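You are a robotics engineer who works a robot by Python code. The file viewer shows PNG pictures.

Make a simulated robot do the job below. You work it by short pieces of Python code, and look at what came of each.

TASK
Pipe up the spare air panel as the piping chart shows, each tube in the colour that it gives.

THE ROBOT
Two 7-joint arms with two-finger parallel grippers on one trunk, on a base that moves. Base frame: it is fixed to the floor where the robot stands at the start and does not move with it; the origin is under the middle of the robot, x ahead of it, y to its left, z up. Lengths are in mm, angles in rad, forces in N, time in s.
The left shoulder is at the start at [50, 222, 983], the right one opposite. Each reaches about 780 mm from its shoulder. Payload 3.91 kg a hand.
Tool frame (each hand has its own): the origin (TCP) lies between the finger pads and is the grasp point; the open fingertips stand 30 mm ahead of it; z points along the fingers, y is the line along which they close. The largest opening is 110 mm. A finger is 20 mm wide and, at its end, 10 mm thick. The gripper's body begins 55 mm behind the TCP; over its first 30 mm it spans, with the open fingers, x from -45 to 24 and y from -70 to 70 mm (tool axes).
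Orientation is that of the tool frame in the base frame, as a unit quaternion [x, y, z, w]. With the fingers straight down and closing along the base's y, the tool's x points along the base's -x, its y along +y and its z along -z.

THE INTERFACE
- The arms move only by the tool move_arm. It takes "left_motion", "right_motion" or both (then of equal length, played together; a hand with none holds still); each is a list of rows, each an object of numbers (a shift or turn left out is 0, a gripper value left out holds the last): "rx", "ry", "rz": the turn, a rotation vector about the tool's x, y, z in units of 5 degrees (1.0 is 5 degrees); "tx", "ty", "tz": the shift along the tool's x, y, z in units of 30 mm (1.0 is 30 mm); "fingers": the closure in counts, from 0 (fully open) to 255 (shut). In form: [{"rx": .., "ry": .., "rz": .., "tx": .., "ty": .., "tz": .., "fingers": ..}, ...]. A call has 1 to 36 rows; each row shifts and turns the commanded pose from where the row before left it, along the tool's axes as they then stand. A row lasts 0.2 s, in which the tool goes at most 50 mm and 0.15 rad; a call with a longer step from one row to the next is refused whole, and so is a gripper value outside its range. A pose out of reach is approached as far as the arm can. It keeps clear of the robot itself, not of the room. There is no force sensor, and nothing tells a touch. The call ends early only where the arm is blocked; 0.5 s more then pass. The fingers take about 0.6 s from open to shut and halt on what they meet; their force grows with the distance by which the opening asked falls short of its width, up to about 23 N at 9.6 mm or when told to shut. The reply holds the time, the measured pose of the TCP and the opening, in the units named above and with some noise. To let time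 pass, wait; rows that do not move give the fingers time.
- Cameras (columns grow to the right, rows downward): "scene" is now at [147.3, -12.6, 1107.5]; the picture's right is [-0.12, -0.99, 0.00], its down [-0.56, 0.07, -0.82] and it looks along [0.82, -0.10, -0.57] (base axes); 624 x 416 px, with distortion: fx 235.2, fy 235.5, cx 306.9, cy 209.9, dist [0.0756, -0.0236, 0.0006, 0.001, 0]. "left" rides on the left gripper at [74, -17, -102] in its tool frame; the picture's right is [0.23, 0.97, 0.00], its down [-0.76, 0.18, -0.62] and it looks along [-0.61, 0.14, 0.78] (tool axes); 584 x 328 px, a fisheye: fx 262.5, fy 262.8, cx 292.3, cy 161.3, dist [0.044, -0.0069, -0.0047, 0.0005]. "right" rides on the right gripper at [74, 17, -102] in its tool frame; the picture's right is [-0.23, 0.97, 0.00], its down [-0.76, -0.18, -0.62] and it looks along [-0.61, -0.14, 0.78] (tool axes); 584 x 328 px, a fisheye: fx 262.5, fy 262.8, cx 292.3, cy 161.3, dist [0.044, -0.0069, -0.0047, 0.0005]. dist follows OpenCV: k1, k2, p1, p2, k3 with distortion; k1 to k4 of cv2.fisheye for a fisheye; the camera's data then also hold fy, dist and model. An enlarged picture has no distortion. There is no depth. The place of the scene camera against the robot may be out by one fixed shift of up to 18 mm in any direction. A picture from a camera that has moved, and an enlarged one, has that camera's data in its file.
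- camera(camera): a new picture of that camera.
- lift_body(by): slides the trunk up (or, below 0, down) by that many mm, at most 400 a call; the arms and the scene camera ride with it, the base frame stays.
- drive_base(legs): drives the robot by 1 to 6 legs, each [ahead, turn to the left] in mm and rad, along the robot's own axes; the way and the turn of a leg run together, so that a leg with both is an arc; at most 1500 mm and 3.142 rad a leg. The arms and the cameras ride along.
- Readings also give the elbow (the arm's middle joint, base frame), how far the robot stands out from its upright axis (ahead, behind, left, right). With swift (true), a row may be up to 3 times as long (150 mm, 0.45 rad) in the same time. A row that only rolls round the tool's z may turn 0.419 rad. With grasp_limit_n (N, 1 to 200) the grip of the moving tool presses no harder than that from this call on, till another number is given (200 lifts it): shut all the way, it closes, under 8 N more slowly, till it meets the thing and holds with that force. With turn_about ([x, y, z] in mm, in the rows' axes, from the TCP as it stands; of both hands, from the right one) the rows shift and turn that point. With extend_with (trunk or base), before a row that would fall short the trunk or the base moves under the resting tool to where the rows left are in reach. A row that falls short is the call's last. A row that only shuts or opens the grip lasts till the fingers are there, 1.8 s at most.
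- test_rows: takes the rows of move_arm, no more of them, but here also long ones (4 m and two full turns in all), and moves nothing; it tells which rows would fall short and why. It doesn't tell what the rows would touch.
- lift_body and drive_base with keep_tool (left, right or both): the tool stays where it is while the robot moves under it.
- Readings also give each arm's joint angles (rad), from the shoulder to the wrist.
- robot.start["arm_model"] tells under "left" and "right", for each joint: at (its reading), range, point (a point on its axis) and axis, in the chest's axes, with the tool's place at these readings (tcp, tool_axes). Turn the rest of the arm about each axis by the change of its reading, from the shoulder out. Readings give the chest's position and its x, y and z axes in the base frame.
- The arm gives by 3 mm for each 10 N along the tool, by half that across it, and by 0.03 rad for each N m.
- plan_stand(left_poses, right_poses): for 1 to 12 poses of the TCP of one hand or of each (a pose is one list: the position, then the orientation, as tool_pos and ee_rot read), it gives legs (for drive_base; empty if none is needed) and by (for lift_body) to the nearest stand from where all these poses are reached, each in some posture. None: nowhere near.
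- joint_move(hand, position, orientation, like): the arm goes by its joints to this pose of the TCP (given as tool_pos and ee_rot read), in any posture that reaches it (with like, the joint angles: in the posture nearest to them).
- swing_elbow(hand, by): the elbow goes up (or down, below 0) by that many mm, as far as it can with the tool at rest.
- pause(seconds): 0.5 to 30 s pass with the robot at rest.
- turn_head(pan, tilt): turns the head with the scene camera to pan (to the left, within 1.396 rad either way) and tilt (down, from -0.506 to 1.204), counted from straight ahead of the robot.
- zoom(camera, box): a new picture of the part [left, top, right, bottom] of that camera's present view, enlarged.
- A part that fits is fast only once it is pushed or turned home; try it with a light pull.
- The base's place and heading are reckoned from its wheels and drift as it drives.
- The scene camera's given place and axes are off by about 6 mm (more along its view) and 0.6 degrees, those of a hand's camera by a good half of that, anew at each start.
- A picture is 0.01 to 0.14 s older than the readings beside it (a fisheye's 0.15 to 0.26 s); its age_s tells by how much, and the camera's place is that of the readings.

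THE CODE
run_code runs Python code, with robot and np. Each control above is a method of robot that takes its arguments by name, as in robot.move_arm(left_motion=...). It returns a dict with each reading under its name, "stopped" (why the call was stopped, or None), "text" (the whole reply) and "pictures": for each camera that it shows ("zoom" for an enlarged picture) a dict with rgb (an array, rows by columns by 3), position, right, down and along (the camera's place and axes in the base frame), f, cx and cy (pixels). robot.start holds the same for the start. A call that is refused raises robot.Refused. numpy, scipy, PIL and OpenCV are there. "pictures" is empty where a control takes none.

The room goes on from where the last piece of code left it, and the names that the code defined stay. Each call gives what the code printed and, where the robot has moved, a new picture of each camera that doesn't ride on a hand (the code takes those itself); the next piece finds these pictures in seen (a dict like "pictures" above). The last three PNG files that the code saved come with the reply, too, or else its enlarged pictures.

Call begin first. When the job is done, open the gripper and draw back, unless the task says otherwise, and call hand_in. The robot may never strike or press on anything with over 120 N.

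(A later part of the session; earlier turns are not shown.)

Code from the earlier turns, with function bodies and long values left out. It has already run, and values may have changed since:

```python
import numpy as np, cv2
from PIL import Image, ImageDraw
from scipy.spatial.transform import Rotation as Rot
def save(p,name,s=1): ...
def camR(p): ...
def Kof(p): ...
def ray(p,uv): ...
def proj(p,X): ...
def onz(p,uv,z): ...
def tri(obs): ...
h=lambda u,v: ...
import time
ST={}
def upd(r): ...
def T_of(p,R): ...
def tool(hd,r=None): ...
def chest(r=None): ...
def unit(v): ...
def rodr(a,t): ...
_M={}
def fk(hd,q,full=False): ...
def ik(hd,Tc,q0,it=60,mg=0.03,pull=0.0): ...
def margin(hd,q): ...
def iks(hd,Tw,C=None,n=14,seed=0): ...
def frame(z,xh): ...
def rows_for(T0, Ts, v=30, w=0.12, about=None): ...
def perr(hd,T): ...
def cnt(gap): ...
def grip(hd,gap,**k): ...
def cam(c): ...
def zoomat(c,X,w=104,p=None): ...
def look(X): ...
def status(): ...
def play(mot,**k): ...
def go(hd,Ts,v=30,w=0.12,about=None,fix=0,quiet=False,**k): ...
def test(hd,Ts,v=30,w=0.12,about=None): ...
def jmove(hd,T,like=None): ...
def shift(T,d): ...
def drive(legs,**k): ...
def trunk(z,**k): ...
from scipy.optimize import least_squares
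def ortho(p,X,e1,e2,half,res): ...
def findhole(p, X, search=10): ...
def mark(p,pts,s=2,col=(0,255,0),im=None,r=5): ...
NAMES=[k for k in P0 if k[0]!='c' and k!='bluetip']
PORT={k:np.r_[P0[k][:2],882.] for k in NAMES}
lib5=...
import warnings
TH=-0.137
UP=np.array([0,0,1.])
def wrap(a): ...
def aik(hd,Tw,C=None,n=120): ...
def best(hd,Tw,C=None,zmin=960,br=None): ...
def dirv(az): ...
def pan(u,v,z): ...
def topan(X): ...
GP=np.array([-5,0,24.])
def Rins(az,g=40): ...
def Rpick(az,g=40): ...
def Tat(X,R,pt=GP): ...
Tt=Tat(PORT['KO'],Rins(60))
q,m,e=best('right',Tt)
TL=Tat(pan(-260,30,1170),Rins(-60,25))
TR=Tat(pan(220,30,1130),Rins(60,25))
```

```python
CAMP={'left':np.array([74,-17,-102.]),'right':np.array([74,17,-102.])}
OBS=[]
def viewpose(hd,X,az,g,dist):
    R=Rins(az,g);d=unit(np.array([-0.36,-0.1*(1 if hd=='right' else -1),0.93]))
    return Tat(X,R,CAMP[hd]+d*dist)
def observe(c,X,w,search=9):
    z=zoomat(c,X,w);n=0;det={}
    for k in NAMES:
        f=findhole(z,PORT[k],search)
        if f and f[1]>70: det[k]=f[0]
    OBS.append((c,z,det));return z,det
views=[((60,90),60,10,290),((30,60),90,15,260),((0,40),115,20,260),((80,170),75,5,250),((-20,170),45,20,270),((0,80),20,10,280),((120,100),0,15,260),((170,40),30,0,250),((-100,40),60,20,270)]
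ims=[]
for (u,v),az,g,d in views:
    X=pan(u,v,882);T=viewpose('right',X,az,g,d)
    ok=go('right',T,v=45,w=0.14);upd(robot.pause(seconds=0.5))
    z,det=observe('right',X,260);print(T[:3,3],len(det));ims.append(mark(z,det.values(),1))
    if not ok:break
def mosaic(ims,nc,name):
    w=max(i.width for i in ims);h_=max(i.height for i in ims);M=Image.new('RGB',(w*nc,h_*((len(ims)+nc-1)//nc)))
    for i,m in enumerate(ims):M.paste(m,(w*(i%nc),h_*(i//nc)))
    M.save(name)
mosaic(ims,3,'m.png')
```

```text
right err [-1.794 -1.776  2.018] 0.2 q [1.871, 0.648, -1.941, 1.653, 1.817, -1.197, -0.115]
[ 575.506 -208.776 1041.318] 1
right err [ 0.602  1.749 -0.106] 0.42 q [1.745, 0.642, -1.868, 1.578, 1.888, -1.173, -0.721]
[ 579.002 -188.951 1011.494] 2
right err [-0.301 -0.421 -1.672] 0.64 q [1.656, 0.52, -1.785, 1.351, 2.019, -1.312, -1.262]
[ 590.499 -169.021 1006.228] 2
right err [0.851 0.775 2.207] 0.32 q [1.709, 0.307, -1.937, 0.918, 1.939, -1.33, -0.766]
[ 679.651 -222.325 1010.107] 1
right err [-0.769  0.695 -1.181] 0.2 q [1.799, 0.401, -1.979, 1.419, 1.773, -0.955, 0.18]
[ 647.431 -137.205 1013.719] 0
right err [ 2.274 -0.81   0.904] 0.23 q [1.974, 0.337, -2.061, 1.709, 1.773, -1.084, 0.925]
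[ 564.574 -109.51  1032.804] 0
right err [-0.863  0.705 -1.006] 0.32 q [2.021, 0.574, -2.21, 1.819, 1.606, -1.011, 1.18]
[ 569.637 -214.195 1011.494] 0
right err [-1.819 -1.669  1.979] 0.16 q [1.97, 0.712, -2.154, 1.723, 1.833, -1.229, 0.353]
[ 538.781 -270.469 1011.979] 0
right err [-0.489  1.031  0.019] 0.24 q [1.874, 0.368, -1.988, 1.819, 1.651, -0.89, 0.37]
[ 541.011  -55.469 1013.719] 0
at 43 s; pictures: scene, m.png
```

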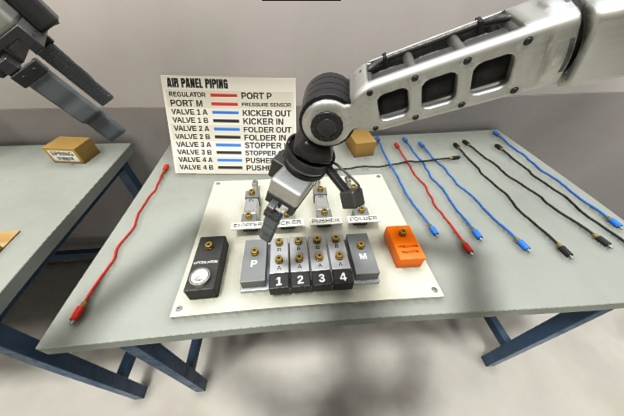

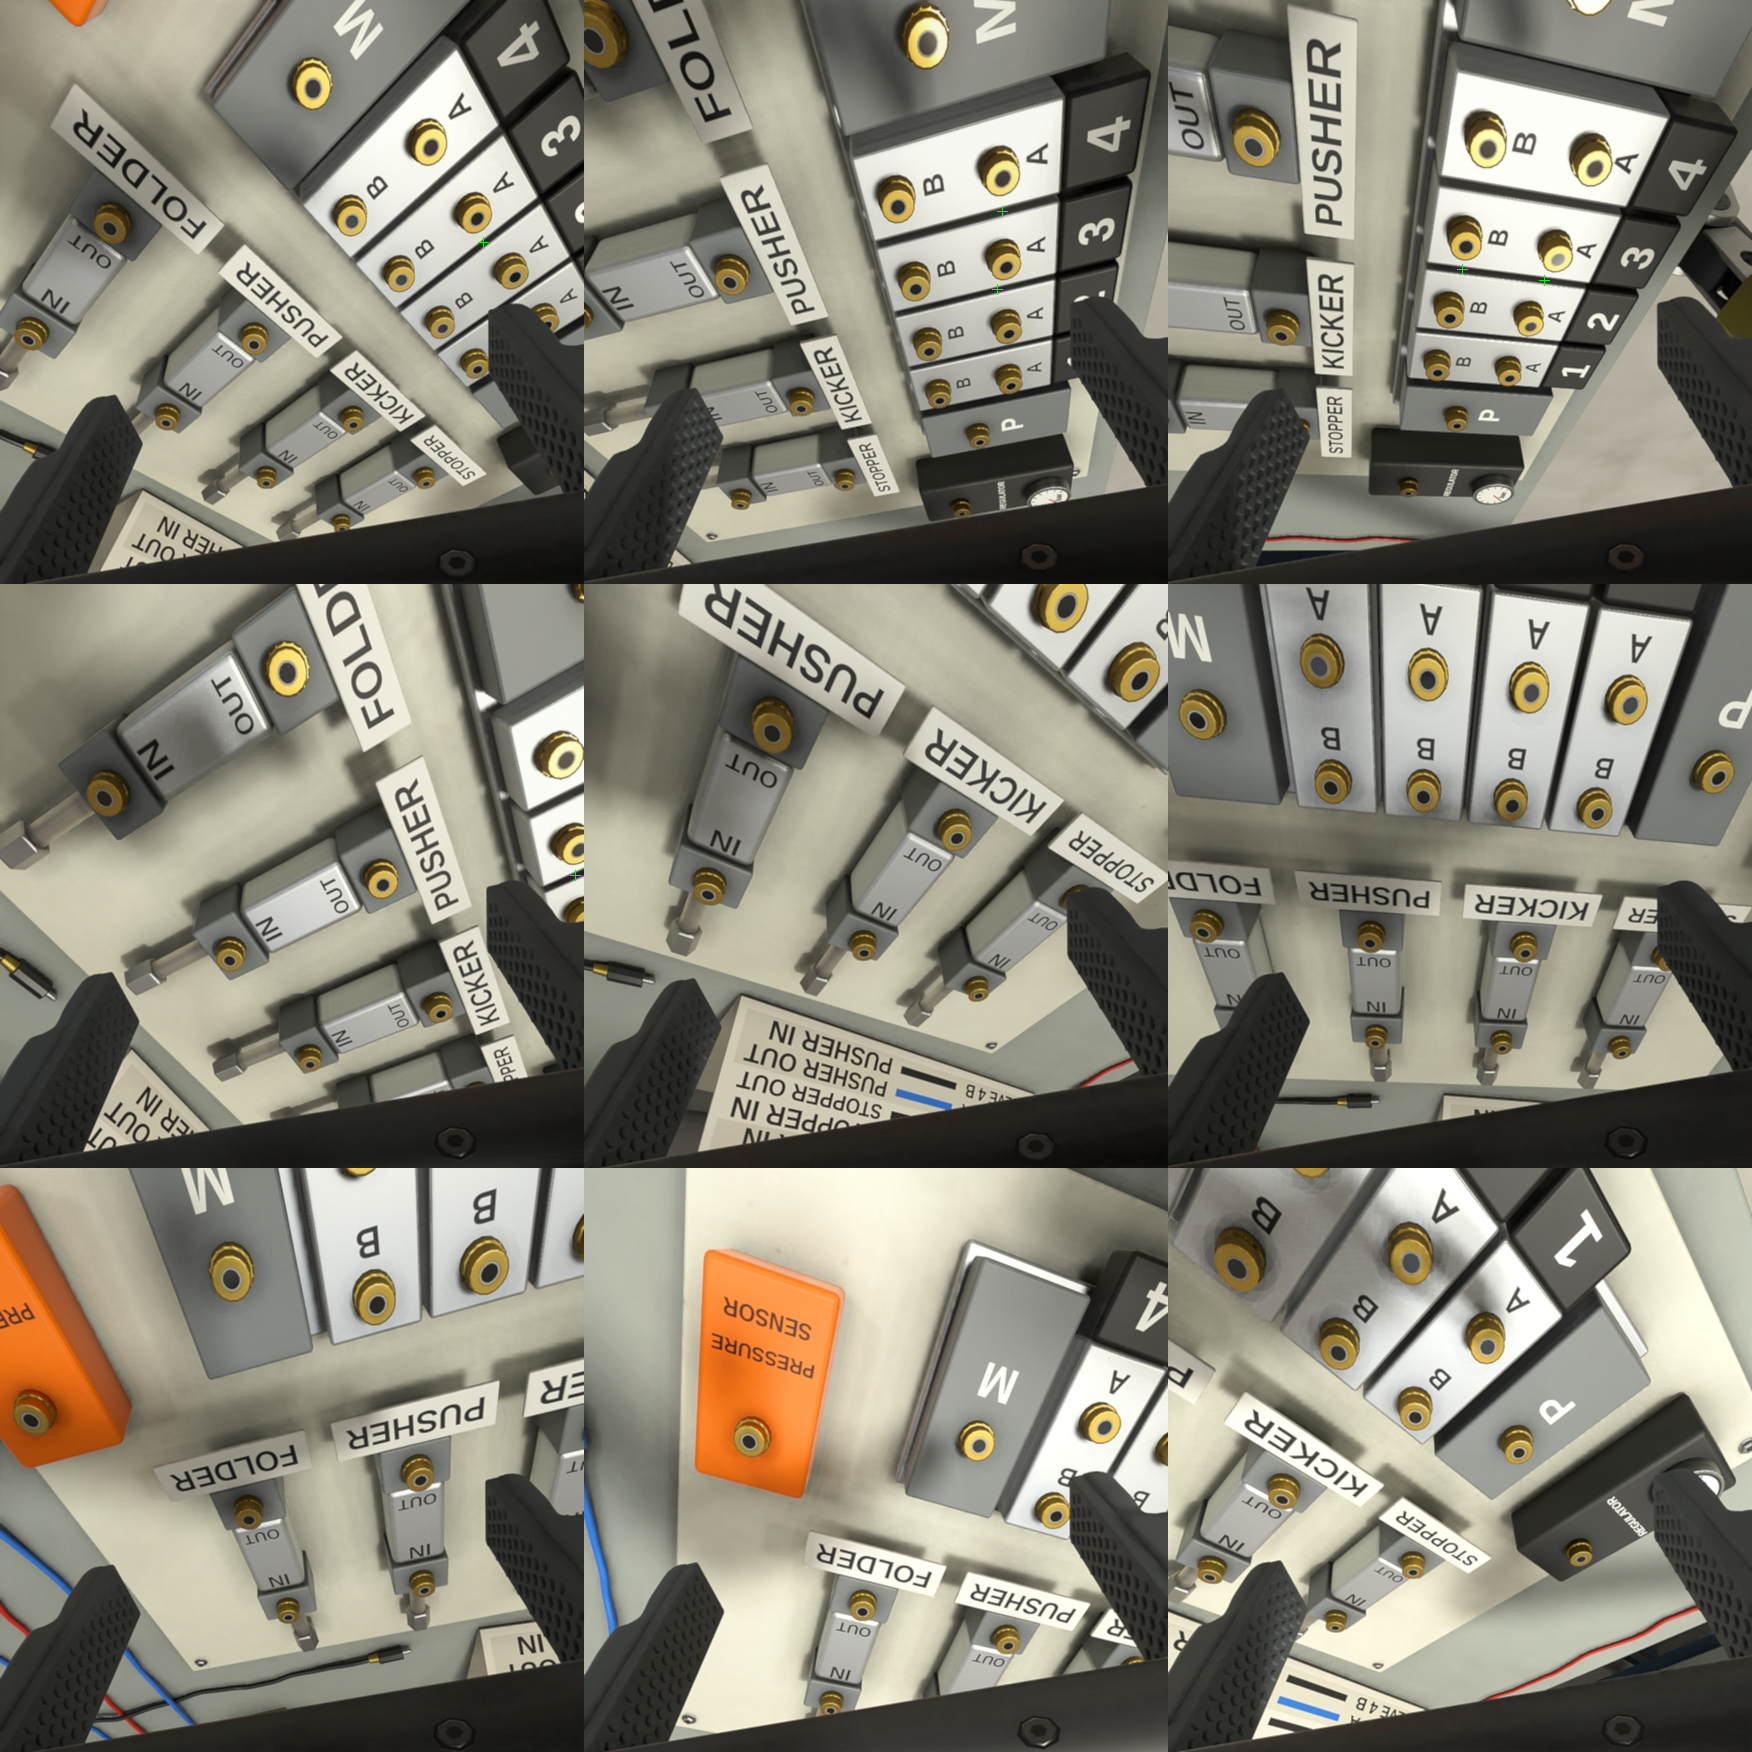

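```python
X,e=tri([(OBS[0][1],(428,146)),(OBS[1][1],(416,173)),(OBS[2][1],(422,162)),(OBS[5][1],(150,81))]);print(X,e,X-PORT['4A'])
dS=X-PORT['4A']
for k in NAMES: PORT[k]=PORT[k]+dS
def redetect(search=7,thr=60):
    for i,(c,z,det) in enumerate(OBS):
        if c=='scene':continue
        det.clear()
        for k in NAMES:
            f=findhole(z,PORT[k],search)
            if f and f[1]>thr: det[k]=f[0]
redetect();print([len(o[2]) for o in OBS])
mosaic([mark(z,d.values(),1).resize((400,400)) for c,z,d in OBS],3,'m.png')
print({k:v for k,v in OBS[0][1].items() if k!='rgb'})
```

```text
[ 521.421 -166.92   850.201] [1.8, 0.1, 2.5, 2.5] [ -8.911  -2.179 -31.799]
[8, 9, 6, 6, 5, 14, 6, 5, 6]
{'position': array([ 508.5, -268.8, 1126.2]), 'right': array([-0.633,  0.773,  0.039]), 'down': array([0.531, 0.397, 0.749]), 'along': array([ 0.564,  0.494, -0.662]), 'f': 486.8, 'cx': 303.2, 'cy': 467.4, 'age_s': 0.237, 'T': array([[  -0.602,   -0.791,    0.11 ,  576.7  ],
       [  -0.779,    0.612,    0.138, -207.3  ],
       [  -0.176,   -0.002,   -0.984, 1039.3  ],
       [   0.   ,    0.   ,    0.   ,    1.   ]])}
at 43 s; pictures: m.png
```

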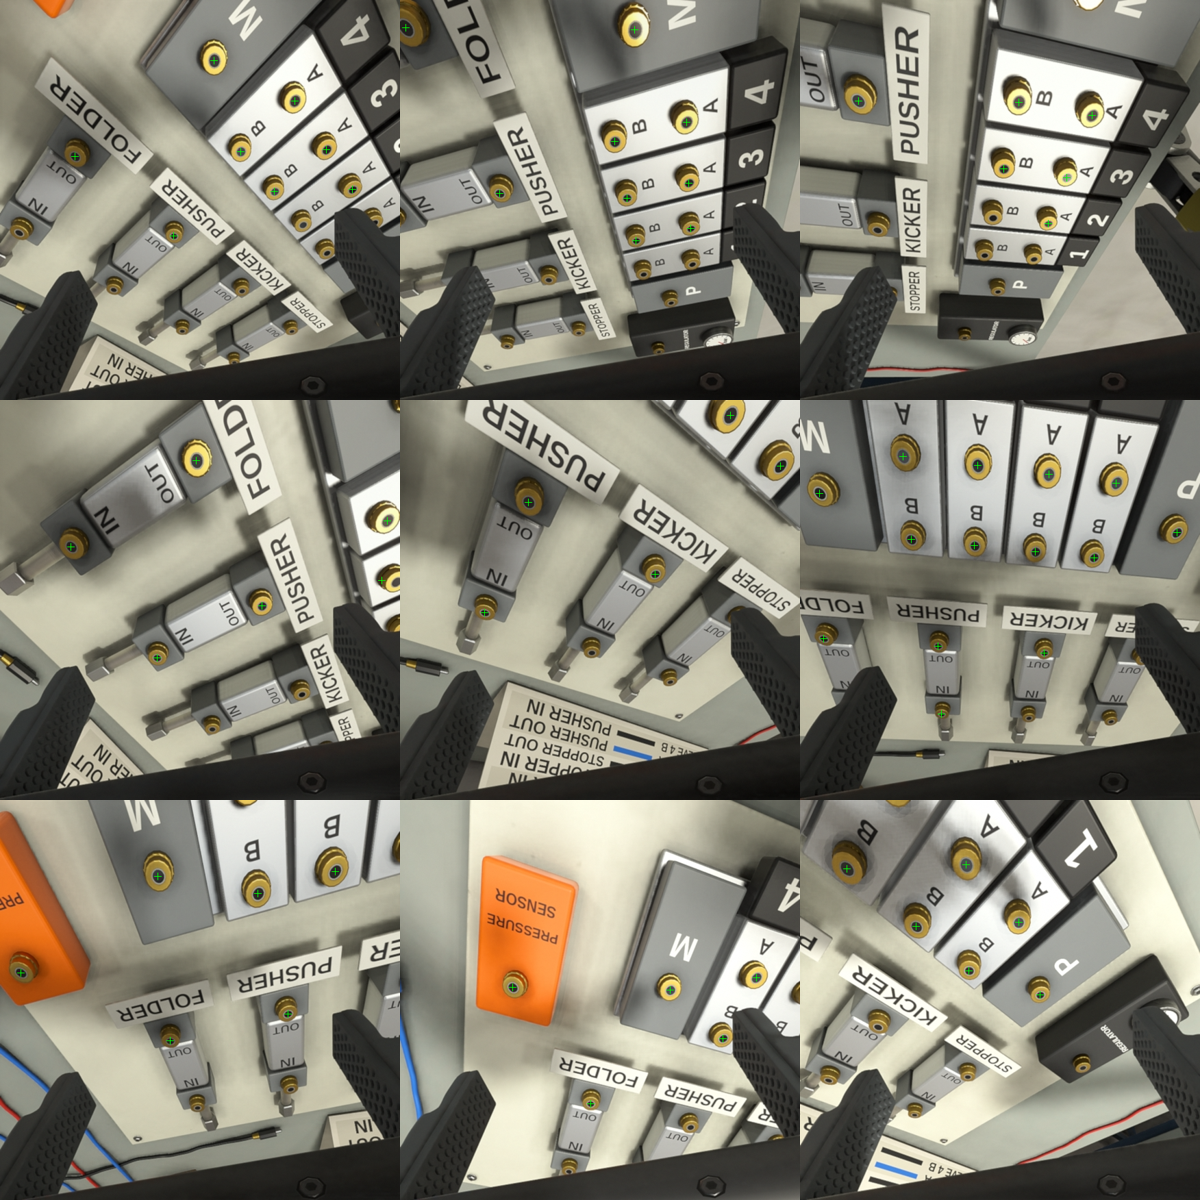

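```python
def viewpose(hd,X,az,g,dist,roll=0):
    R=Rins(az,g);R=rodr(dirv(az),np.radians(roll))@R
    d=unit(np.array([-0.36,-0.1*(1 if hd=='right' else -1),0.93]))
    return Tat(X,R,CAMP[hd]+d*dist)
def dov(hd,views):
    for (u,v),az,g,d,ro in views:
        X=pan(u,v,852);T=viewpose(hd,X,az,g,d,ro)
        assert T[2,3]>955,T
        ok=go(hd,T,v=45,w=0.14,quiet=True);upd(robot.pause(seconds=0.5))
        z,det=observe(hd,X,260);print(hd,T[:3,3],len(det))
        if not ok:break
dov('right',[((30,60),60,-20,250,0),((30,60),60,10,260,30),((60,120),60,5,260,-30),((60,60),80,35,290,0),((80,60),40,-15,240,0)])
go('right',Tat(pan(260,0,1130),Rins(60,25)),v=45,w=0.14)
dov('left',[((-60,90),-60,10,290,0),((-30,60),-90,15,260,0),((0,40),-115,20,260,0),((-80,170),-75,5,250,0),((20,170),-45,20,270,0),((0,80),-20,10,280,0),((-120,100),0,15,260,0),((-170,40),-30,0,250,0),((100,40),-60,20,270,0),
  ((-30,60),-60,-20,250,0),((-30,60),-60,10,260,-30),((-60,120),-60,5,260,30),((-60,60),-80,35,290,0)])
go('left',Tat(pan(-260,0,1130),Rins(-60,25)),v=45,w=0.14)
```

```text
right [ 607.236 -107.658  979.543] 10
right [ 615.488 -206.376  972.323] 3
right [ 571.163 -151.869  966.207] 3
right [ 542.932 -276.723  971.574] 0
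right [ 601.282 -169.214  971.746] 8
right err [ 1.687 -0.851  3.238] 0.38 q [2.251, 1.293, -2.012, 1.831, 2.021, -1.351, -0.538]
left [ 604.156   -0.964 1011.318] 11
left [602.157 -20.995 981.494] 11
left [607.832 -43.292 976.228] 9
left [708.082 -16.1   980.107] 6
left [654.031 -89.327 983.719] 4
left [ 566.772  -93.569 1002.804] 11
left [599.972   5.841 981.494] 4
left [585.493  68.365 981.979] 5
left [ 529.465 -139.218  983.719] 7
left [ 607.341 -106.895  979.543] 8
left [641.996 -14.092 972.323] 6
left [584.576 -54.573 966.207] 4
left [591.182  73.263 971.574] 2
left err [-3.024 -3.245  1.538] 0.41 q [1.738, 1.168, -1.4, 1.92, 1.857, -1.424, -0.255]
at 85 s; pictures: scene, 148_zoom.png, 152_zoom.png, 156_zoom.png
```

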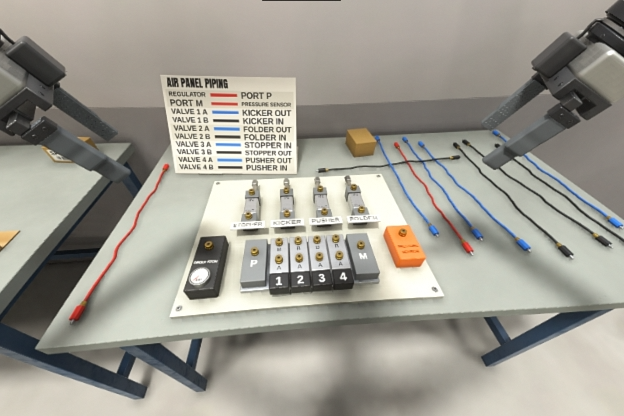

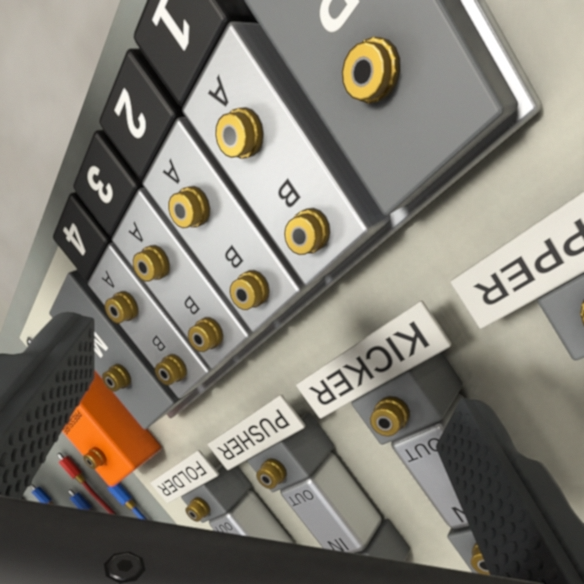

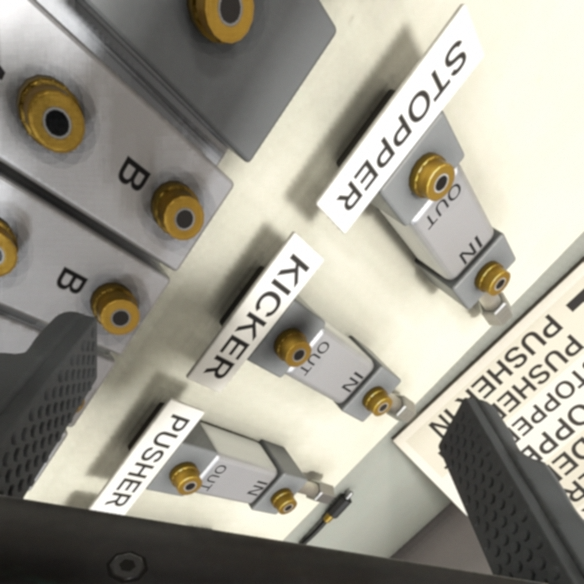

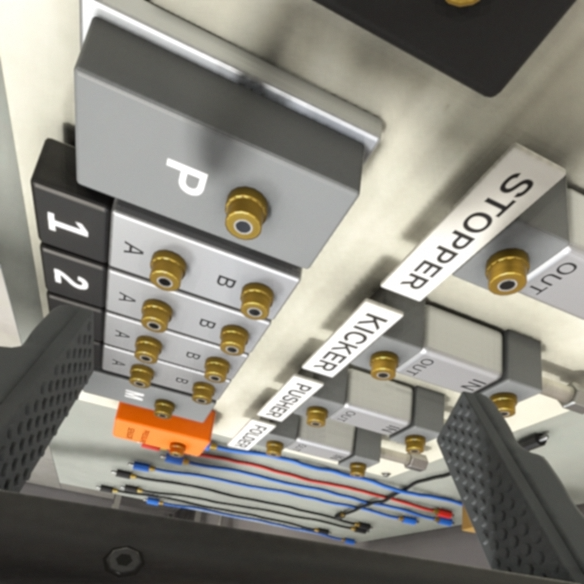

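```python
lib6 = r'''
CAL={'left':np.zeros(6),'right':np.zeros(6),'scene':np.zeros(9)}
def corr(c,p,x=None):
    x=CAL[c] if x is None else x
    q=dict(p);raw=p.get('raw') or {k:p[k] for k in('position','right','down','along')}
    q['raw']=raw;R=camR(raw);pos=np.array(raw['position'])+R@x[:3]
    if c=='scene':
        hdg=p.get('hdg',-0.137);pos=pos+rodr(UP,hdg)@x[6:9]
    R=R@Rot.from_rotvec(np.radians(x[3:6])).as_matrix()
    q['position']=pos;q['right'],q['down'],q['along']=R.T;return q
'''
open('lib6.py','w').write(lib6); exec(lib6)
def BA(obs,sp=0.5,sr=0.1):
    n=len(NAMES);no=len(obs)
    def unpack(x): return x[:3*n].reshape(n,3),{'left':x[3*n:3*n+6],'right':x[3*n+6:3*n+12],'scene':x[3*n+12:3*n+21]},x[3*n+21:].reshape(no,6)
    P_=np.array([PORT[k] for k in NAMES])
    def res(x,rep=False):
        P,C,D=unpack(x);r=[];per=[]
        for i,(c,z,det) in enumerate(obs):
            if not det:per.append(0);continue
            xx=C[c].copy();xx[:6]+=D[i];q=corr(c,z,xx)
            e=(proj(q,np.array([P[NAMES.index(k)] for k in det]))-np.array(list(det.values())));r.append(e.ravel()/0.7);per.append(np.sqrt((e**2).mean()))
        r+=[(D/[sp,sp,sp,sr,sr,sr]).ravel(),C['left']/[3,3,4,.4,.4,.4],C['right']/[3,3,4,.4,.4,.4],C['scene']/[6,6,9,.7,.7,.7,12,12,12],(P-P_).ravel()/100]
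        return (per,D) if rep else np.concatenate(r)
    x0=np.r_[P_.ravel(),CAL['left'],CAL['right'],CAL['scene'],np.zeros(6*no)]
    s=least_squares(res,x0,loss='soft_l1',f_scale=2,max_nfev=25)
    P,C,D=unpack(s.x);CAL.update(C)
    for k,p in zip(NAMES,P):PORT[k]=p
    per,D=res(s.x,True);print('rms',np.round(per,1));print('pose res',D.std(0));print(CAL)
def redetect(search=7,thr=60):
    for i,(c,z,det) in enumerate(OBS):
        det.clear();q=corr(c,z)
        for k in NAMES:
            d=unit(q['position']-PORT[k])
            if d[2]<0.4:continue
            f=findhole(q,PORT[k],search)
            if f and f[1]>thr: det[k]=f[0]
t=time.time();BA(OBS);redetect(3,50);print([len(o[2]) for o in OBS]);BA(OBS);print(time.time()-t)
for k in NAMES:print(k,PORT[k],topan(PORT[k]))
mosaic([Image.new('RGB',(8,8))],1,'m.png')
```

```text
rms [0.2 0.2 0.2 5.6 0.1 0.2 0.3 0.4 0.1 4.9 0.2 0.2 0.  8.2 0.6 0.3 0.2 0.3 0.1 0.1 0.1 0.1 0.2 0.3 0.2 0.4 0.3]
pose res [1.123 0.583 0.578 0.08  0.089 0.047]
{'left': array([-0.784, -1.855,  3.016, -0.061,  0.118, -0.283]), 'right': array([ 1.452, -1.001,  3.501, -0.197, -0.092,  0.336]), 'scene': array([-0., -0.,  0.,  0.,  0., -0.,  0., -0., -0.])}
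[15, 13, 11, 6, 5, 14, 7, 7, 8, 10, 13, 7, 8, 7, 15, 13, 12, 6, 4, 14, 6, 6, 11, 10, 9, 6, 9]
rms [0.5 0.1 0.1 0.2 0.1 0.1 0.2 0.1 0.1 0.7 0.5 0.8 0.2 0.2 0.6 0.2 0.2 0.1 0.1 0.1 0.2 1.  0.2 0.2 0.2 0.2 0.1]
pose res [0.396 0.271 0.4   0.047 0.052 0.041]
{'left': array([-0.48 ,  2.309,  0.343, -0.163,  0.049, -0.234]), 'right': array([ 2.036,  3.113,  1.27 , -0.218, -0.151,  0.328]), 'scene': array([-0.,  0.,  0.,  0., -0.,  0., -0., -0., -0.])}
31.539659023284912
REG [610.772 122.228 863.747] [-227.83    40.032  863.747]
P [571.83   21.132 864.139] [-122.363   15.262  864.139]
1A [539.774 -30.214 864.21 ] [-67.12   -9.482 864.21 ]
2A [533.703 -74.987 864.152] [-21.937  -9.381 864.152]
3A [ 527.781 -119.759  864.167] [ 23.224  -9.132 864.167]
4A [ 521.752 -164.557  864.098] [ 68.425  -8.987 864.098]
1B [587.419 -36.599 864.07 ] [-67.302  38.589 864.07 ]
2B [581.472 -81.379 864.037] [-22.129  38.813 864.037]
3B [ 575.506 -126.154  864.131] [ 23.041  39.018 864.131]
4B [ 569.525 -170.955  864.169] [ 68.239  39.211 864.169]
M [ 539.313 -222.563  864.232] [123.49   16.332 864.232]
PS [ 554.328 -336.091  864.523] [233.903  46.71  864.523]
SO [689.653  30.759 863.934] [-147.991  130.666  863.934]
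KO [676.401 -68.756 863.992] [-47.599 131.129 863.992]
PO [ 663.086 -168.336  864.042] [ 52.867 131.538 864.042]
FO [ 649.661 -267.801  864.389] [153.233 131.824 864.389]
SI [783.522  18.369 864.88 ] [-148.536  225.348  864.88 ]
KI [770.714 -81.21  864.317] [-48.142 226.259 864.317]
PI [ 757.854 -181.224  863.871] [ 52.692 227.179 863.871]
FI [ 743.529 -280.493  865.216] [152.987 226.545 865.216]
at 85 s; pictures: m.png
```

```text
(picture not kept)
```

```python
def sobs():
    p=cam('scene');out=[]
    for X in (pan(-80,90,882),pan(80,90,882)):
        z=zoomat('scene',X,170,p);z['hdg']=ST['robot x, y, heading'][2];det={}
        for k in NAMES:
            f=findhole(z,PORT[k]-dS*[1,1,0]+[0,0,18],12)
            if f and f[1]>70:det[k]=f[0]
        OBS.append(('scene',z,det));out.append(len(det))
    print(out)
for pa_,ti in((0,0.75),(0.5,0.9),(-0.5,0.6)):
    upd(robot.turn_head(pan=pa_,tilt=ti));sobs()
trunk(1090)
for pa_,ti in((0.4,0.5),(-0.4,0.8),(0,0.65)):
    upd(robot.turn_head(pan=pa_,tilt=ti));sobs()
trunk(1200)
BA(OBS);redetect(2,50);BA(OBS,0.4,0.06)
for k in NAMES:print(k,PORT[k],topan(PORT[k]))
mosaic([Image.new('RGB',(8,8))],1,'m.png')
```

```text
[16, 16]
[15, 14]
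[14, 14]
trunk None [111.6, -0.2, 1089.4]
[13, 12]
[14, 16]
[16, 16]
trunk None [111.6, -0.9, 1203.7]
rms [0.5 0.1 0.1 0.2 0.1 0.1 0.2 0.2 0.1 0.7 0.5 0.8 0.2 0.2 0.6 0.2 0.2 0.2 0.2 0.1 0.2 1.  0.1 0.1 0.2 0.2 0.1 0.  0.  0.  0.  0.1 0.1 0.1 0.1 0.1 0.  0.  0. ]
pose res [0.333 0.245 0.338 0.042 0.044 0.035]
{'left': array([-0.499,  2.448,  0.442, -0.138,  0.043, -0.195]), 'right': array([ 2.043,  3.042,  1.366, -0.231, -0.152,  0.362]), 'scene': array([-1.721,  7.093, -1.43 , -0.514, -0.143, -0.476, -2.326, -3.276, -8.43 ])}
rms [0.5 0.1 0.2 0.1 0.1 0.1 0.2 0.2 0.1 0.7 0.7 0.6 0.7 0.2 0.6 0.2 0.2 0.2 0.2 0.1 0.2 1.  0.2 0.2 0.2 0.2 0.1 0.  0.1 0.1 0.1 0.1 0.1 0.1 0.1 0.1 0.1 0.  0. ]
pose res [0.403 0.288 0.32  0.029 0.028 0.023]
{'left': array([-0.505,  2.492,  0.476, -0.142,  0.045, -0.18 ]), 'right': array([ 2.078,  3.053,  1.351, -0.244, -0.162,  0.352]), 'scene': array([-1.807,  7.231, -1.555, -0.491, -0.148, -0.469, -2.182, -3.411, -8.556])}
REG [610.832 122.095 864.317] [-227.706   40.11   864.317]
P [571.979  21.09  864.303] [-122.342   15.415  864.303]
1A [539.904 -30.204 864.287] [-67.148  -9.354 864.287]
2A [533.824 -74.928 864.277] [-22.012  -9.269 864.277]
3A [ 527.869 -119.674  864.244] [ 23.127  -9.057 864.244]
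4A [ 521.824 -164.432  864.159] [ 68.292  -8.933 864.159]
1B [587.526 -36.616 864.251] [-67.299  38.697 864.251]
2B [581.564 -81.357 864.181] [-22.163  38.902 864.181]
3B [ 575.561 -126.092  864.242] [ 22.972  39.064 864.242]
4B [ 569.561 -170.846  864.244] [ 68.126  39.233 864.244]
M [ 539.342 -222.424  864.215] [123.348  16.341 864.215]
PS [ 554.326 -335.808  864.417] [233.623  46.669 864.417]
SO [689.77   30.621 864.147] [-147.87   130.8    864.147]
KO [676.404 -68.8   864.198] [-47.555 131.138 864.198]
PO [ 663.054 -168.268  864.169] [ 52.804 131.498 864.169]
FO [ 649.668 -267.692  864.359] [153.124 131.816 864.359]
SI [784.201  17.884 864.083] [-148.149  226.086  864.083]
KI [770.843 -81.552 864.191] [-47.82  226.433 864.191]
PI [ 757.41  -180.971  864.34 ] [ 52.501 226.704 864.34 ]
FI [ 743.922 -280.322  864.475] [152.763 226.912 864.475]
at 97 s; pictures: scene, m.png
```

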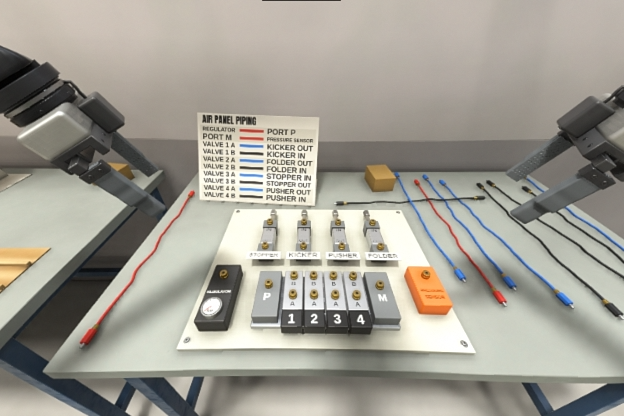

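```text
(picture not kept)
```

```python
lib7 = r'''
import pickle
def cam(c):
    p=robot.camera(camera=c)['pictures'][c];p['hdg']=ST['robot x, y, heading'][2];p['c']=c
    return corr(c,p)
def zoomat(c,X,w=104,p=None,hh=None):
    p=p or cam(c);u,v=proj(p,X);H,W=p['rgb'].shape[:2];hh=hh or (w*H/W if c=='scene' else w)
    l=int(np.clip(u-w/2,0,W-w));t=int(np.clip(v-hh/2,0,H-hh))
    z=robot.zoom(camera=c,box=[l,t,int(l+w),int(t+hh)])['pictures']['zoom'];z['hdg']=p['hdg'];z['c']=c
    return corr(c,z)
_k=np.array([-.8,0,0])
def toolfrom(hd,p):
    # tool pose that goes with a hand picture
    return T_of(p['raw']['position'],camR(p['raw']))@CT[hd]
def mosaic(ims,nc,name):
    w=max(i.width for i in ims);h_=max(i.height for i in ims);M=Image.new('RGB',(w*nc,h_*((len(ims)+nc-1)//nc)))
    for i,m in enumerate(ims):M.paste(m,(w*(i%nc),h_*(i//nc)))
    M.save(name)
def img(p,s=1): return mark(p,[],s)
def rest(s=0.5): upd(robot.pause(seconds=s))
'''
open('lib7.py','w').write(lib7); exec(lib7)
CT={}
for hd in('left','right'):
    L=[np.linalg.inv(T_of(z['position'],camR(z)))@z['T'] for c,z,d in OBS if c==hd]
    CT[hd]=T_of(np.mean([l[:3,3] for l in L],0),Rot.from_matrix([l[:3,:3] for l in L]).mean().as_matrix())
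    print(hd,np.linalg.inv(CT[hd]),np.std([l[:3,3] for l in L],0))
pickle.dump(dict(CAL=CAL,PORT=PORT,CT=CT),open('cal.pk','wb'))
Xr=np.array([503,-505,811.])
go('right',viewpose('right',Xr+[20,15,0],10,0,240),v=45)
look(Xr);rest()
za=zoomat('right',Xr+[20,15,0],150);zb=zoomat('scene',Xr+[20,15,0],104)
img(za,2).save('a.png');img(zb,2).save('b.png')
```

```text
left [[   0.226   -0.762   -0.607   74.078]
 [   0.974    0.177    0.14   -17.762]
 [   0.001   -0.623    0.782 -101.936]
 [   0.       0.       0.       1.   ]] [0.825 0.586 0.843]
right [[  -0.227   -0.761   -0.607   74.353]
 [   0.974   -0.178   -0.142   15.646]
 [  -0.      -0.623    0.782 -101.29 ]
 [   0.       0.       0.       1.   ]] [0.577 0.861 1.099]
right err [-0.958 -1.117 -2.101] 0.28 q [1.738, 1.11, -2.089, 1.443, 1.695, -1.218, 0.115]
at 101 s; pictures: scene, a.png, b.png
```

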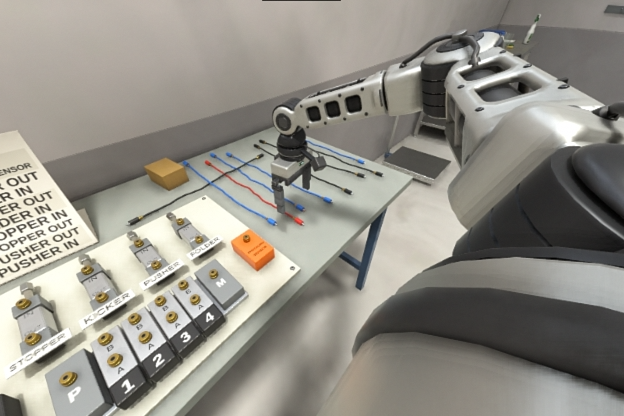

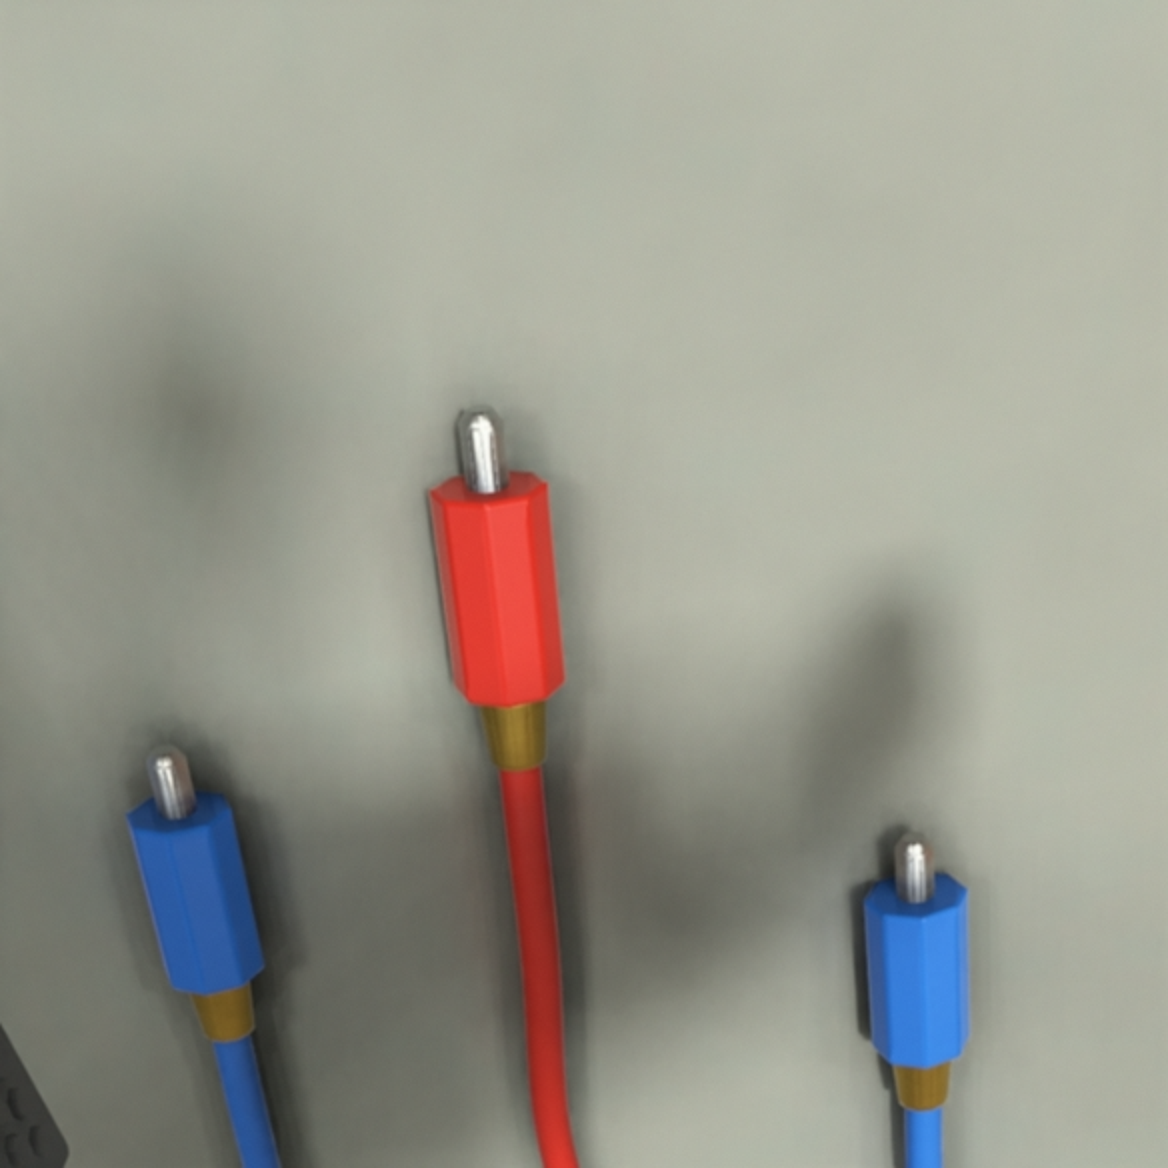

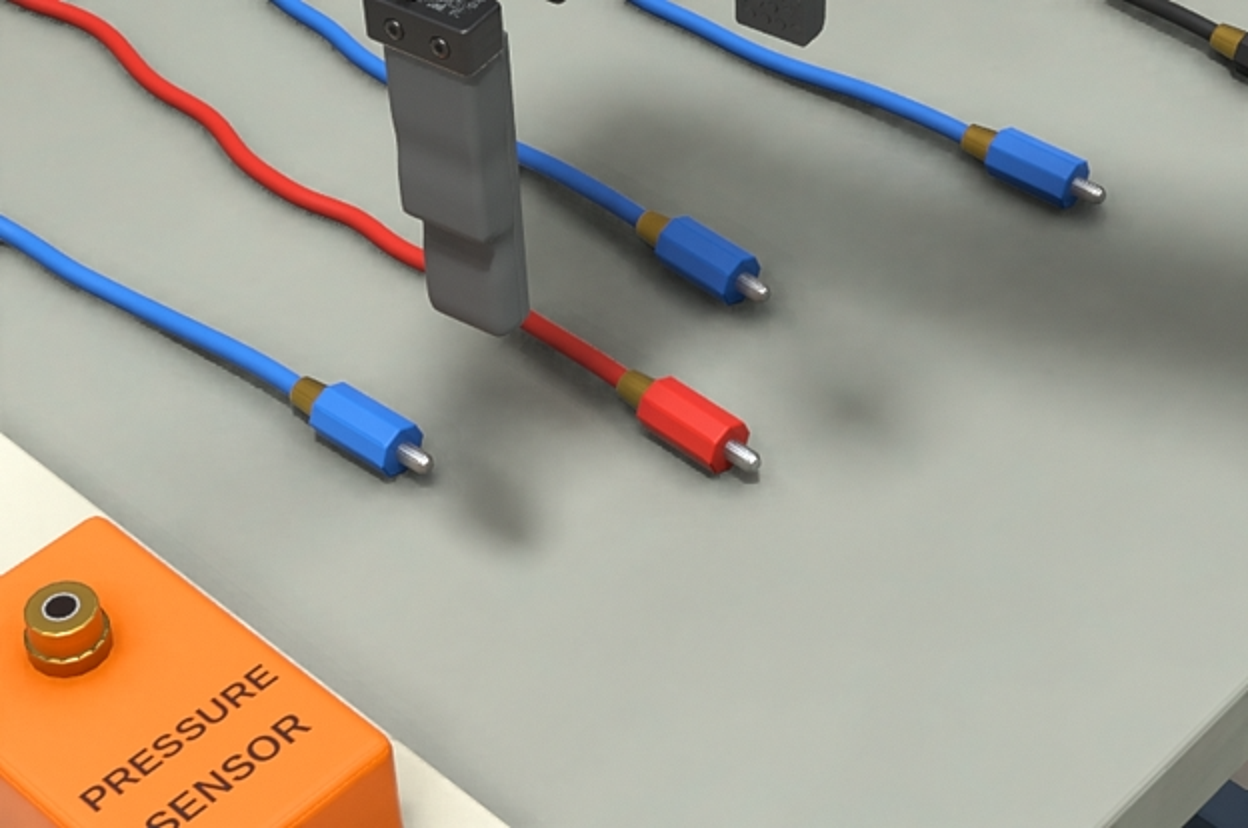

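```python
for n,a,b in [('r tip',(480,428),(750,461)),('b1 tip',(914,851),(423,462)),('b2 tip',(167,766),(760,291)),('r fer',(520,762),(624,379)),('b1 fer',(923,1102),(298,390))]:
    print(n,*tri([(za,h(*a)),(zb,h(*b))]))
for i in range(4):
    rest();p=cam('right');print((np.linalg.inv(tool('right'))@T_of(p['raw']['position'],camR(p['raw'])))[:3,3],ST['right_tool_pos'],p['raw']['position'])
def basis(s):
    s=unit(s);a=unit(np.cross(s,[0.3,0.2,1] if abs(s[2])<0.8 else [1,0,0]));return s,a,np.cross(s,a)
def octpts(c,s,roll,Rb,Lb):
    s,a,b=basis(s);t=roll+np.arange(8)*np.pi/4;ring=Rb*(np.cos(t)[:,None]*a+np.sin(t)[:,None]*b)
    return np.vstack([c+s*Lb/2+ring,c-s*Lb/2+ring])
def colmask(p,col):
    im=p['rgb'].astype(float);R,G,B=im[...,0],im[...,1],im[...,2]
    return ((R-G)/(R+G+1)>0.3) if col=='r' else ((B-R)/(B+R+1)>0.25)
from scipy.spatial import ConvexHull
def fitb(c,s,col):
    pts=[]
    for p in(za,zb):
        m=colmask(p,col).astype(np.uint8);m=cv2.morphologyEx(m,cv2.MORPH_OPEN,np.ones((3,3)));n,l=cv2.connectedComponents(m);u,v=proj(p,c)
        cn=cv2.findContours((l==l[int(v),int(u)]).astype(np.uint8),cv2.RETR_EXTERNAL,cv2.CHAIN_APPROX_NONE)[0][0];pts.append(cn[:,0].astype(float))
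    def res(x):
        r=[]
        for p,q in zip((za,zb),pts):
            hl=ConvexHull(proj(p,octpts(x[:3],x[3:6],x[6],x[7],x[8])));r.append((q@hl.equations[:,:2].T+hl.equations[:,2]).max(1)+0.5)
        return np.r_[np.concatenate(r),np.linalg.norm(x[3:6])-1]
    ss=[least_squares(res,np.r_[c,s,ro,10,30],loss='cauchy') for ro in(0,0.25,0.5)];s_=min(ss,key=lambda s:s.cost);print(s_.x,s_.cost);return s_.x
Xt=tri([(za,h(480,428)),(zb,h(750,461))])[0];Xf=tri([(za,h(520,762)),(zb,h(624,379))])[0]
xr=fitb((Xt+Xf)/2,unit(Xt-Xf),'r');print((Xt-xr[:3])@xr[3:6],(Xf-xr[:3])@xr[3:6])
Xt=tri([(za,h(914,851)),(zb,h(423,462))])[0];Xf=tri([(za,h(923,1102)),(zb,h(298,390))])[0]
xb=fitb((Xt+Xf)/2,unit(Xt-Xf),'b');print((Xt-xb[:3])@xb[3:6],(Xf-xb[:3])@xb[3:6])
print(octpts(xr[:3],xr[3:6],*xr[6:])[:,2],octpts(xb[:3],xb[3:6],*xb[6:])[:,2])
print('mm/px',np.linalg.norm(za['position']-xr[:3])/za['f']/2)
```

```text
r tip [ 492.884 -499.071  807.484] [0.6, 0.6]
b1 tip [ 559.165 -452.046  808.735] [0.7, 0.7]
b2 tip [ 526.9   -552.624  808.174] [0.6, 0.6]
r fer [ 535.495 -504.09   809.08 ] [0.5, 0.5]
b1 fer [ 602.993 -454.775  808.054] [0.9, 0.9]
[  72.582   16.052 -102.359] [511.3, -482.1, 934.3] [ 438.1 -468.7 1036.6]
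[  72.582   16.052 -102.359] [511.3, -482.1, 934.3] [ 438.1 -468.7 1036.6]
[  72.582   16.052 -102.359] [511.3, -482.1, 934.3] [ 438.1 -468.7 1036.6]
[  72.582   16.052 -102.359] [511.3, -482.1, 934.3] [ 438.1 -468.7 1036.6]
[ 512.727 -500.931  809.188   -0.991    0.131    0.002   -1.82     7.19    25.375] 138.6677356546744
19.906396081968516 -22.97865906003586
[ 579.524 -453.229  808.658   -0.998    0.061   -0.01     0.542    7.32    25.269] 154.07423774266138
20.391482919033965 -23.513438944594068
[816.4   814.376 809.326 804.209 802.022 804.047 809.096 814.213 816.354 814.329 809.28  804.163 801.976 804.    809.05  814.167] [803.504 801.213 803.208 808.32  813.555 815.846 813.851 808.739 803.761 801.47  803.465 808.577 813.812 816.103 814.109 808.996]
mm/px 0.13863473287820924
at 103 s; pictures: scene
```

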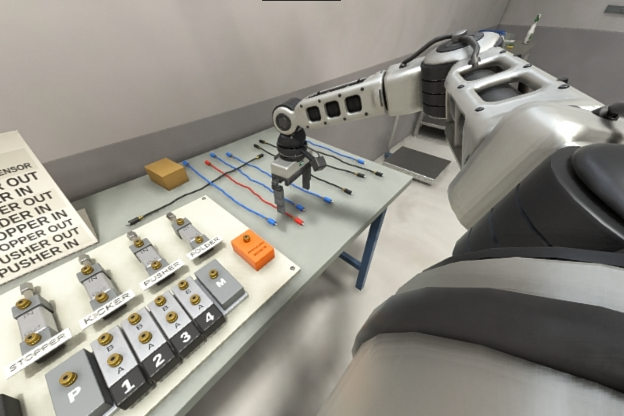

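```python
def azof(s): return np.degrees(np.arctan2(s[1],s[0])-TH)
def gpt(g,hdeep=6.3):
    # middle of the plug axis' chord through the finger corner (-10,30), corner hdeep below the axis
    g=np.radians(g);n=np.array([np.sin(g),0,0])*0+np.array([np.cos(g),0,-np.sin(g)]);s=np.array([np.sin(g),0,np.cos(g)])
    foot=np.array([-10,0,30.])+n*hdeep
    return foot+s*(hdeep*np.tan(g)-hdeep/np.tan(g))/2*1.0
print(gpt(40),gpt(35),gpt(35,11))
def Cat(u,v,hd,z):
    p=pan(u,v,z);return T_of(p,rodr(UP,TH+np.radians(hd)))
print(topan(ST['chest position']),topan(xb[:3]))
Tp=Tat(xb[:3],Rpick(azof(xb[3:6])),gpt(40))
for cz in(1100,1200,1238):
  for hd_ in(0,-20,-40,-60):
    C=Cat(-38,-438,hd_,cz);print(cz,hd_,[best('right',Tp,C,br=b,zmin=900) for b in(1,-1)])
```

```text
[-5.888  0.    25.099] [-6.155  0.    24.508] [-3.286  0.    20.411]
[ -37.966 -437.787 1207.1  ] [346.502  87.668 808.658]
1100 0 [None, None]
1100 -20 [None, None]
1100 -40 [None, None]
1100 -60 [None, None]
1200 0 [None, None]
1200 -20 [None, None]
1200 -40 [None, None]
1200 -60 [None, None]
1238 0 [None, None]
1238 -20 [None, None]
1238 -40 [None, None]
1238 -60 [None, None]
at 103 s; pictures: none, as the robot has not moved
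```

```python
lib8 = r'''
def azof(s): return np.degrees(np.arctan2(s[1],s[0])-TH)
def gpt(g,hdeep=6.3):
    g=np.radians(g);n=np.array([np.cos(g),0,-np.sin(g)]);s=np.array([np.sin(g),0,np.cos(g)])
    return np.array([-10,0,30.])+n*hdeep+s*(hdeep*np.tan(g)-hdeep/np.tan(g))/2
def Cat(u,v,hd,z): return T_of(pan(u,v,z),rodr(UP,TH+np.radians(hd)))
def basis(s):
    s=unit(s);a=unit(np.cross(s,[0.3,0.2,1] if abs(s[2])<0.8 else [1,0,0]));return s,a,np.cross(s,a)
RB,LB,RS,LT=7.1,25.3,3.0,23.0
def ringp(c,s,t,r,n=24):
    s,a,b=basis(s);an=np.arange(n)*2*np.pi/n;return c+s*t+r*(np.cos(an)[:,None]*a+np.sin(an)[:,None]*b)
def plugparts(c,s):
    s=unit(s)
    return [np.vstack([ringp(c,s,LB/2,RB),ringp(c,s,-LB/2,RB)]),
            np.vstack([ringp(c,s,LB/2,RS)]+[ringp(c,s,LT-RS+RS*np.sin(a),RS*np.cos(a)) for a in(0,.4,.8,1.2,1.5)]),
            np.vstack([ringp(c,s,-LB/2,4.6),ringp(c,s,-23,3.4)])]
from scipy.spatial import ConvexHull
def drawhull(im,p,X,s,col=(0,255,0)):
    uv=(proj(p,X)+.5)*s-.5;v=uv[ConvexHull(uv).vertices];ImageDraw.Draw(im).line([tuple(a) for a in np.vstack([v,v[:1]])],fill=col)
def drawplug(p,c,sd,s=1,im=None,col=(0,255,0)):
    im=im or img(p,s)
    for X in plugparts(c,sd):drawhull(im,p,X,s,col)
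    return im
def drawfingers(im,p,T,gap,s=1,col=(255,0,255)):
    for sg in(1,-1):
        X=np.array([[x,sg*gap/2,z] for x,z in[(-10,-20),(-10,30),(10,30),(10,-20)]])@T[:3,:3].T+T[:3,3]
        ImageDraw.Draw(im).line([tuple(a) for a in (proj(p,X)+.5)*s-.5],fill=col)
    return im
def truetool(hd): return toolfrom(hd,cam(hd))
def app(T,x): return T[:3,:3]@np.array(x,float)+T[:3,3]
'''
open('lib8.py','w').write(lib8); exec(lib8)
grip('right',36)
Tg=Tat(xb[:3],Rins(azof(xb[3:6])-180,0),np.array([0,0,24.5]))
go('right',[shift(Tg,[0,0,90]),shift(Tg,[0,0,25])],fix=1);rest()
T=truetool('right');print(T[:3,3]-tool('right')[:3,3])
za=zoomat('right',app(T,[0,0,35]),120);zb=zoomat('scene',xb[:3]+[0,0,20],104)
ims=[drawfingers(drawplug(p,xb[:3],xb[3:6]),p,T,ST['right_finger_gap']) for p in(za,zb)];mosaic(ims,2,'m.png')
```

```text
right err [0.324 0.171 0.558] 0.3 q [1.484, 0.792, -2.025, 1.049, 1.792, -1.093, 0.134]
[ 3.254  0.82  -0.995]
at 107 s; pictures: scene, m.png
```

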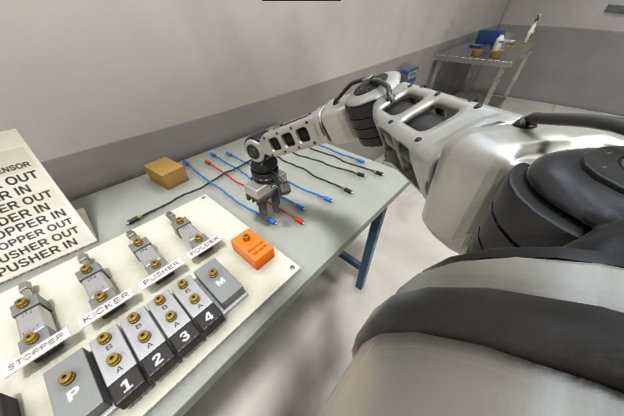

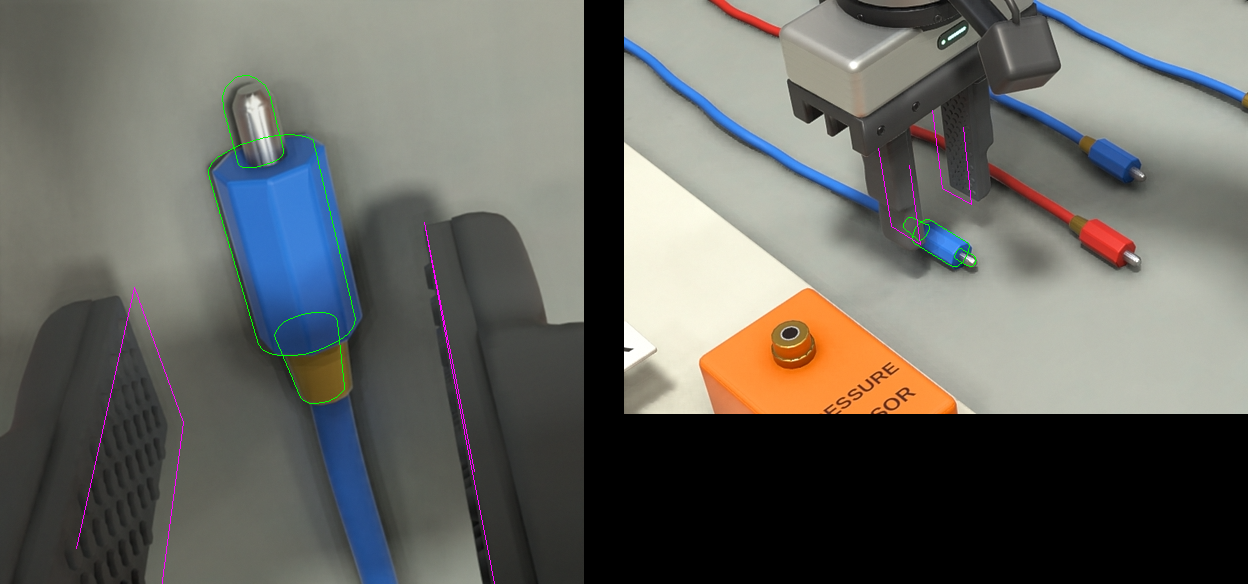

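```python
def cmp(hd):
    T=truetool(hd);A=tool(hd);F=chest()@fk(hd,ST[hd+'_joint angles'])
    rv=lambda X:np.degrees(Rot.from_matrix(X[:3,:3]@A[:3,:3].T).as_rotvec())
    print(A[:3,3],'cam-read',T[:3,3]-A[:3,3],rv(T),'fk-read',F[:3,3]-A[:3,3],rv(F),ST['chest position'])
cmp('right')
for i in range(8):
    upd(robot.move_arm(right_motion=[{'tz':-0.1 if i%2==0 else 0.1}]));cmp('right')
    if i in(2,5):rest();cmp('right')
mosaic([Image.new('RGB',(8,8))],1,'m.png')
```

```text
[ 579.1 -453.3  857.5] cam-read [ 3.254  0.82  -0.995] [-0.102  0.092 -0.056] fk-read [ 2.438 -0.907  0.411] [-0.07  -0.024  0.199] [112.0, -1.7, 1203.6]
[ 578.9 -453.   859.7] cam-read [ 1.825 -0.797  0.36 ] [-0.124  0.055 -0.152] fk-read [ 2.091 -1.527  0.351] [-0.029  0.05  -0.009] [112.0, -1.6, 1203.6]
[ 580.1 -452.8  857.3] cam-read [ 1.184 -0.757  0.048] [-0.069 -0.029 -0.004] fk-read [ 0.887 -1.911  0.088] [0.004 0.005 0.078] [112.1, -1.7, 1203.6]
[ 579.2 -453.1  860.2] cam-read [ 2.673 -0.142  0.118] [-0.094  0.002  0.005] fk-read [ 1.375 -1.856  0.248] [-0.087  0.087 -0.066] [112.0, -1.6, 1203.6]
[ 579.2 -453.3  860.2] cam-read [ 2.685 -0.193  0.037] [-0.098 -0.012  0.085] fk-read [ 1.341 -1.737  0.176] [-0.084  0.093  0.048] [112.0, -1.7, 1203.6]
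[ 579.7 -454.   856.7] cam-read [-0.769  0.388  1.22 ] [-0.121  0.007  0.024] fk-read [ 1.798 -1.261  1.268] [-0.032 -0.063 -0.003] [112.1, -1.7, 1203.6]
[ 579.6 -453.6  859.6] cam-read [1.216 0.73  1.009] [-0.086  0.085 -0.027] fk-read [ 1.346 -1.61   0.909] [-0.088  0.037 -0.127] [112.0, -1.6, 1203.6]
[ 579.1 -452.7  857.7] cam-read [ 1.601  0.855 -0.527] [ 0.001 -0.066  0.143] fk-read [ 1.918 -1.646  0.352] [-0.107 -0.083  0.038] [112.0, -1.7, 1203.6]
[ 578.8 -452.8  857.6] cam-read [ 1.658  0.84  -0.555] [-0.008 -0.042  0.143] fk-read [ 2.218 -1.546  0.452] [-0.107 -0.083  0.038] [112.0, -1.7, 1203.6]
[ 578.5 -452.8  860.3] cam-read [ 2.183 -0.333 -0.357] [-0.093 -0.018  0.047] fk-read [ 1.656 -1.628 -0.013] [-0.046  0.027  0.068] [112.0, -1.6, 1203.6]
[ 579.8 -452.7  856.4] cam-read [-0.104  0.583  0.377] [-0.011  0.012 -0.053] fk-read [ 0.259 -2.051  0.41 ] [-0.035  0.009 -0.061] [112.1, -1.7, 1203.6]
at 112 s; pictures: scene, m.png
```

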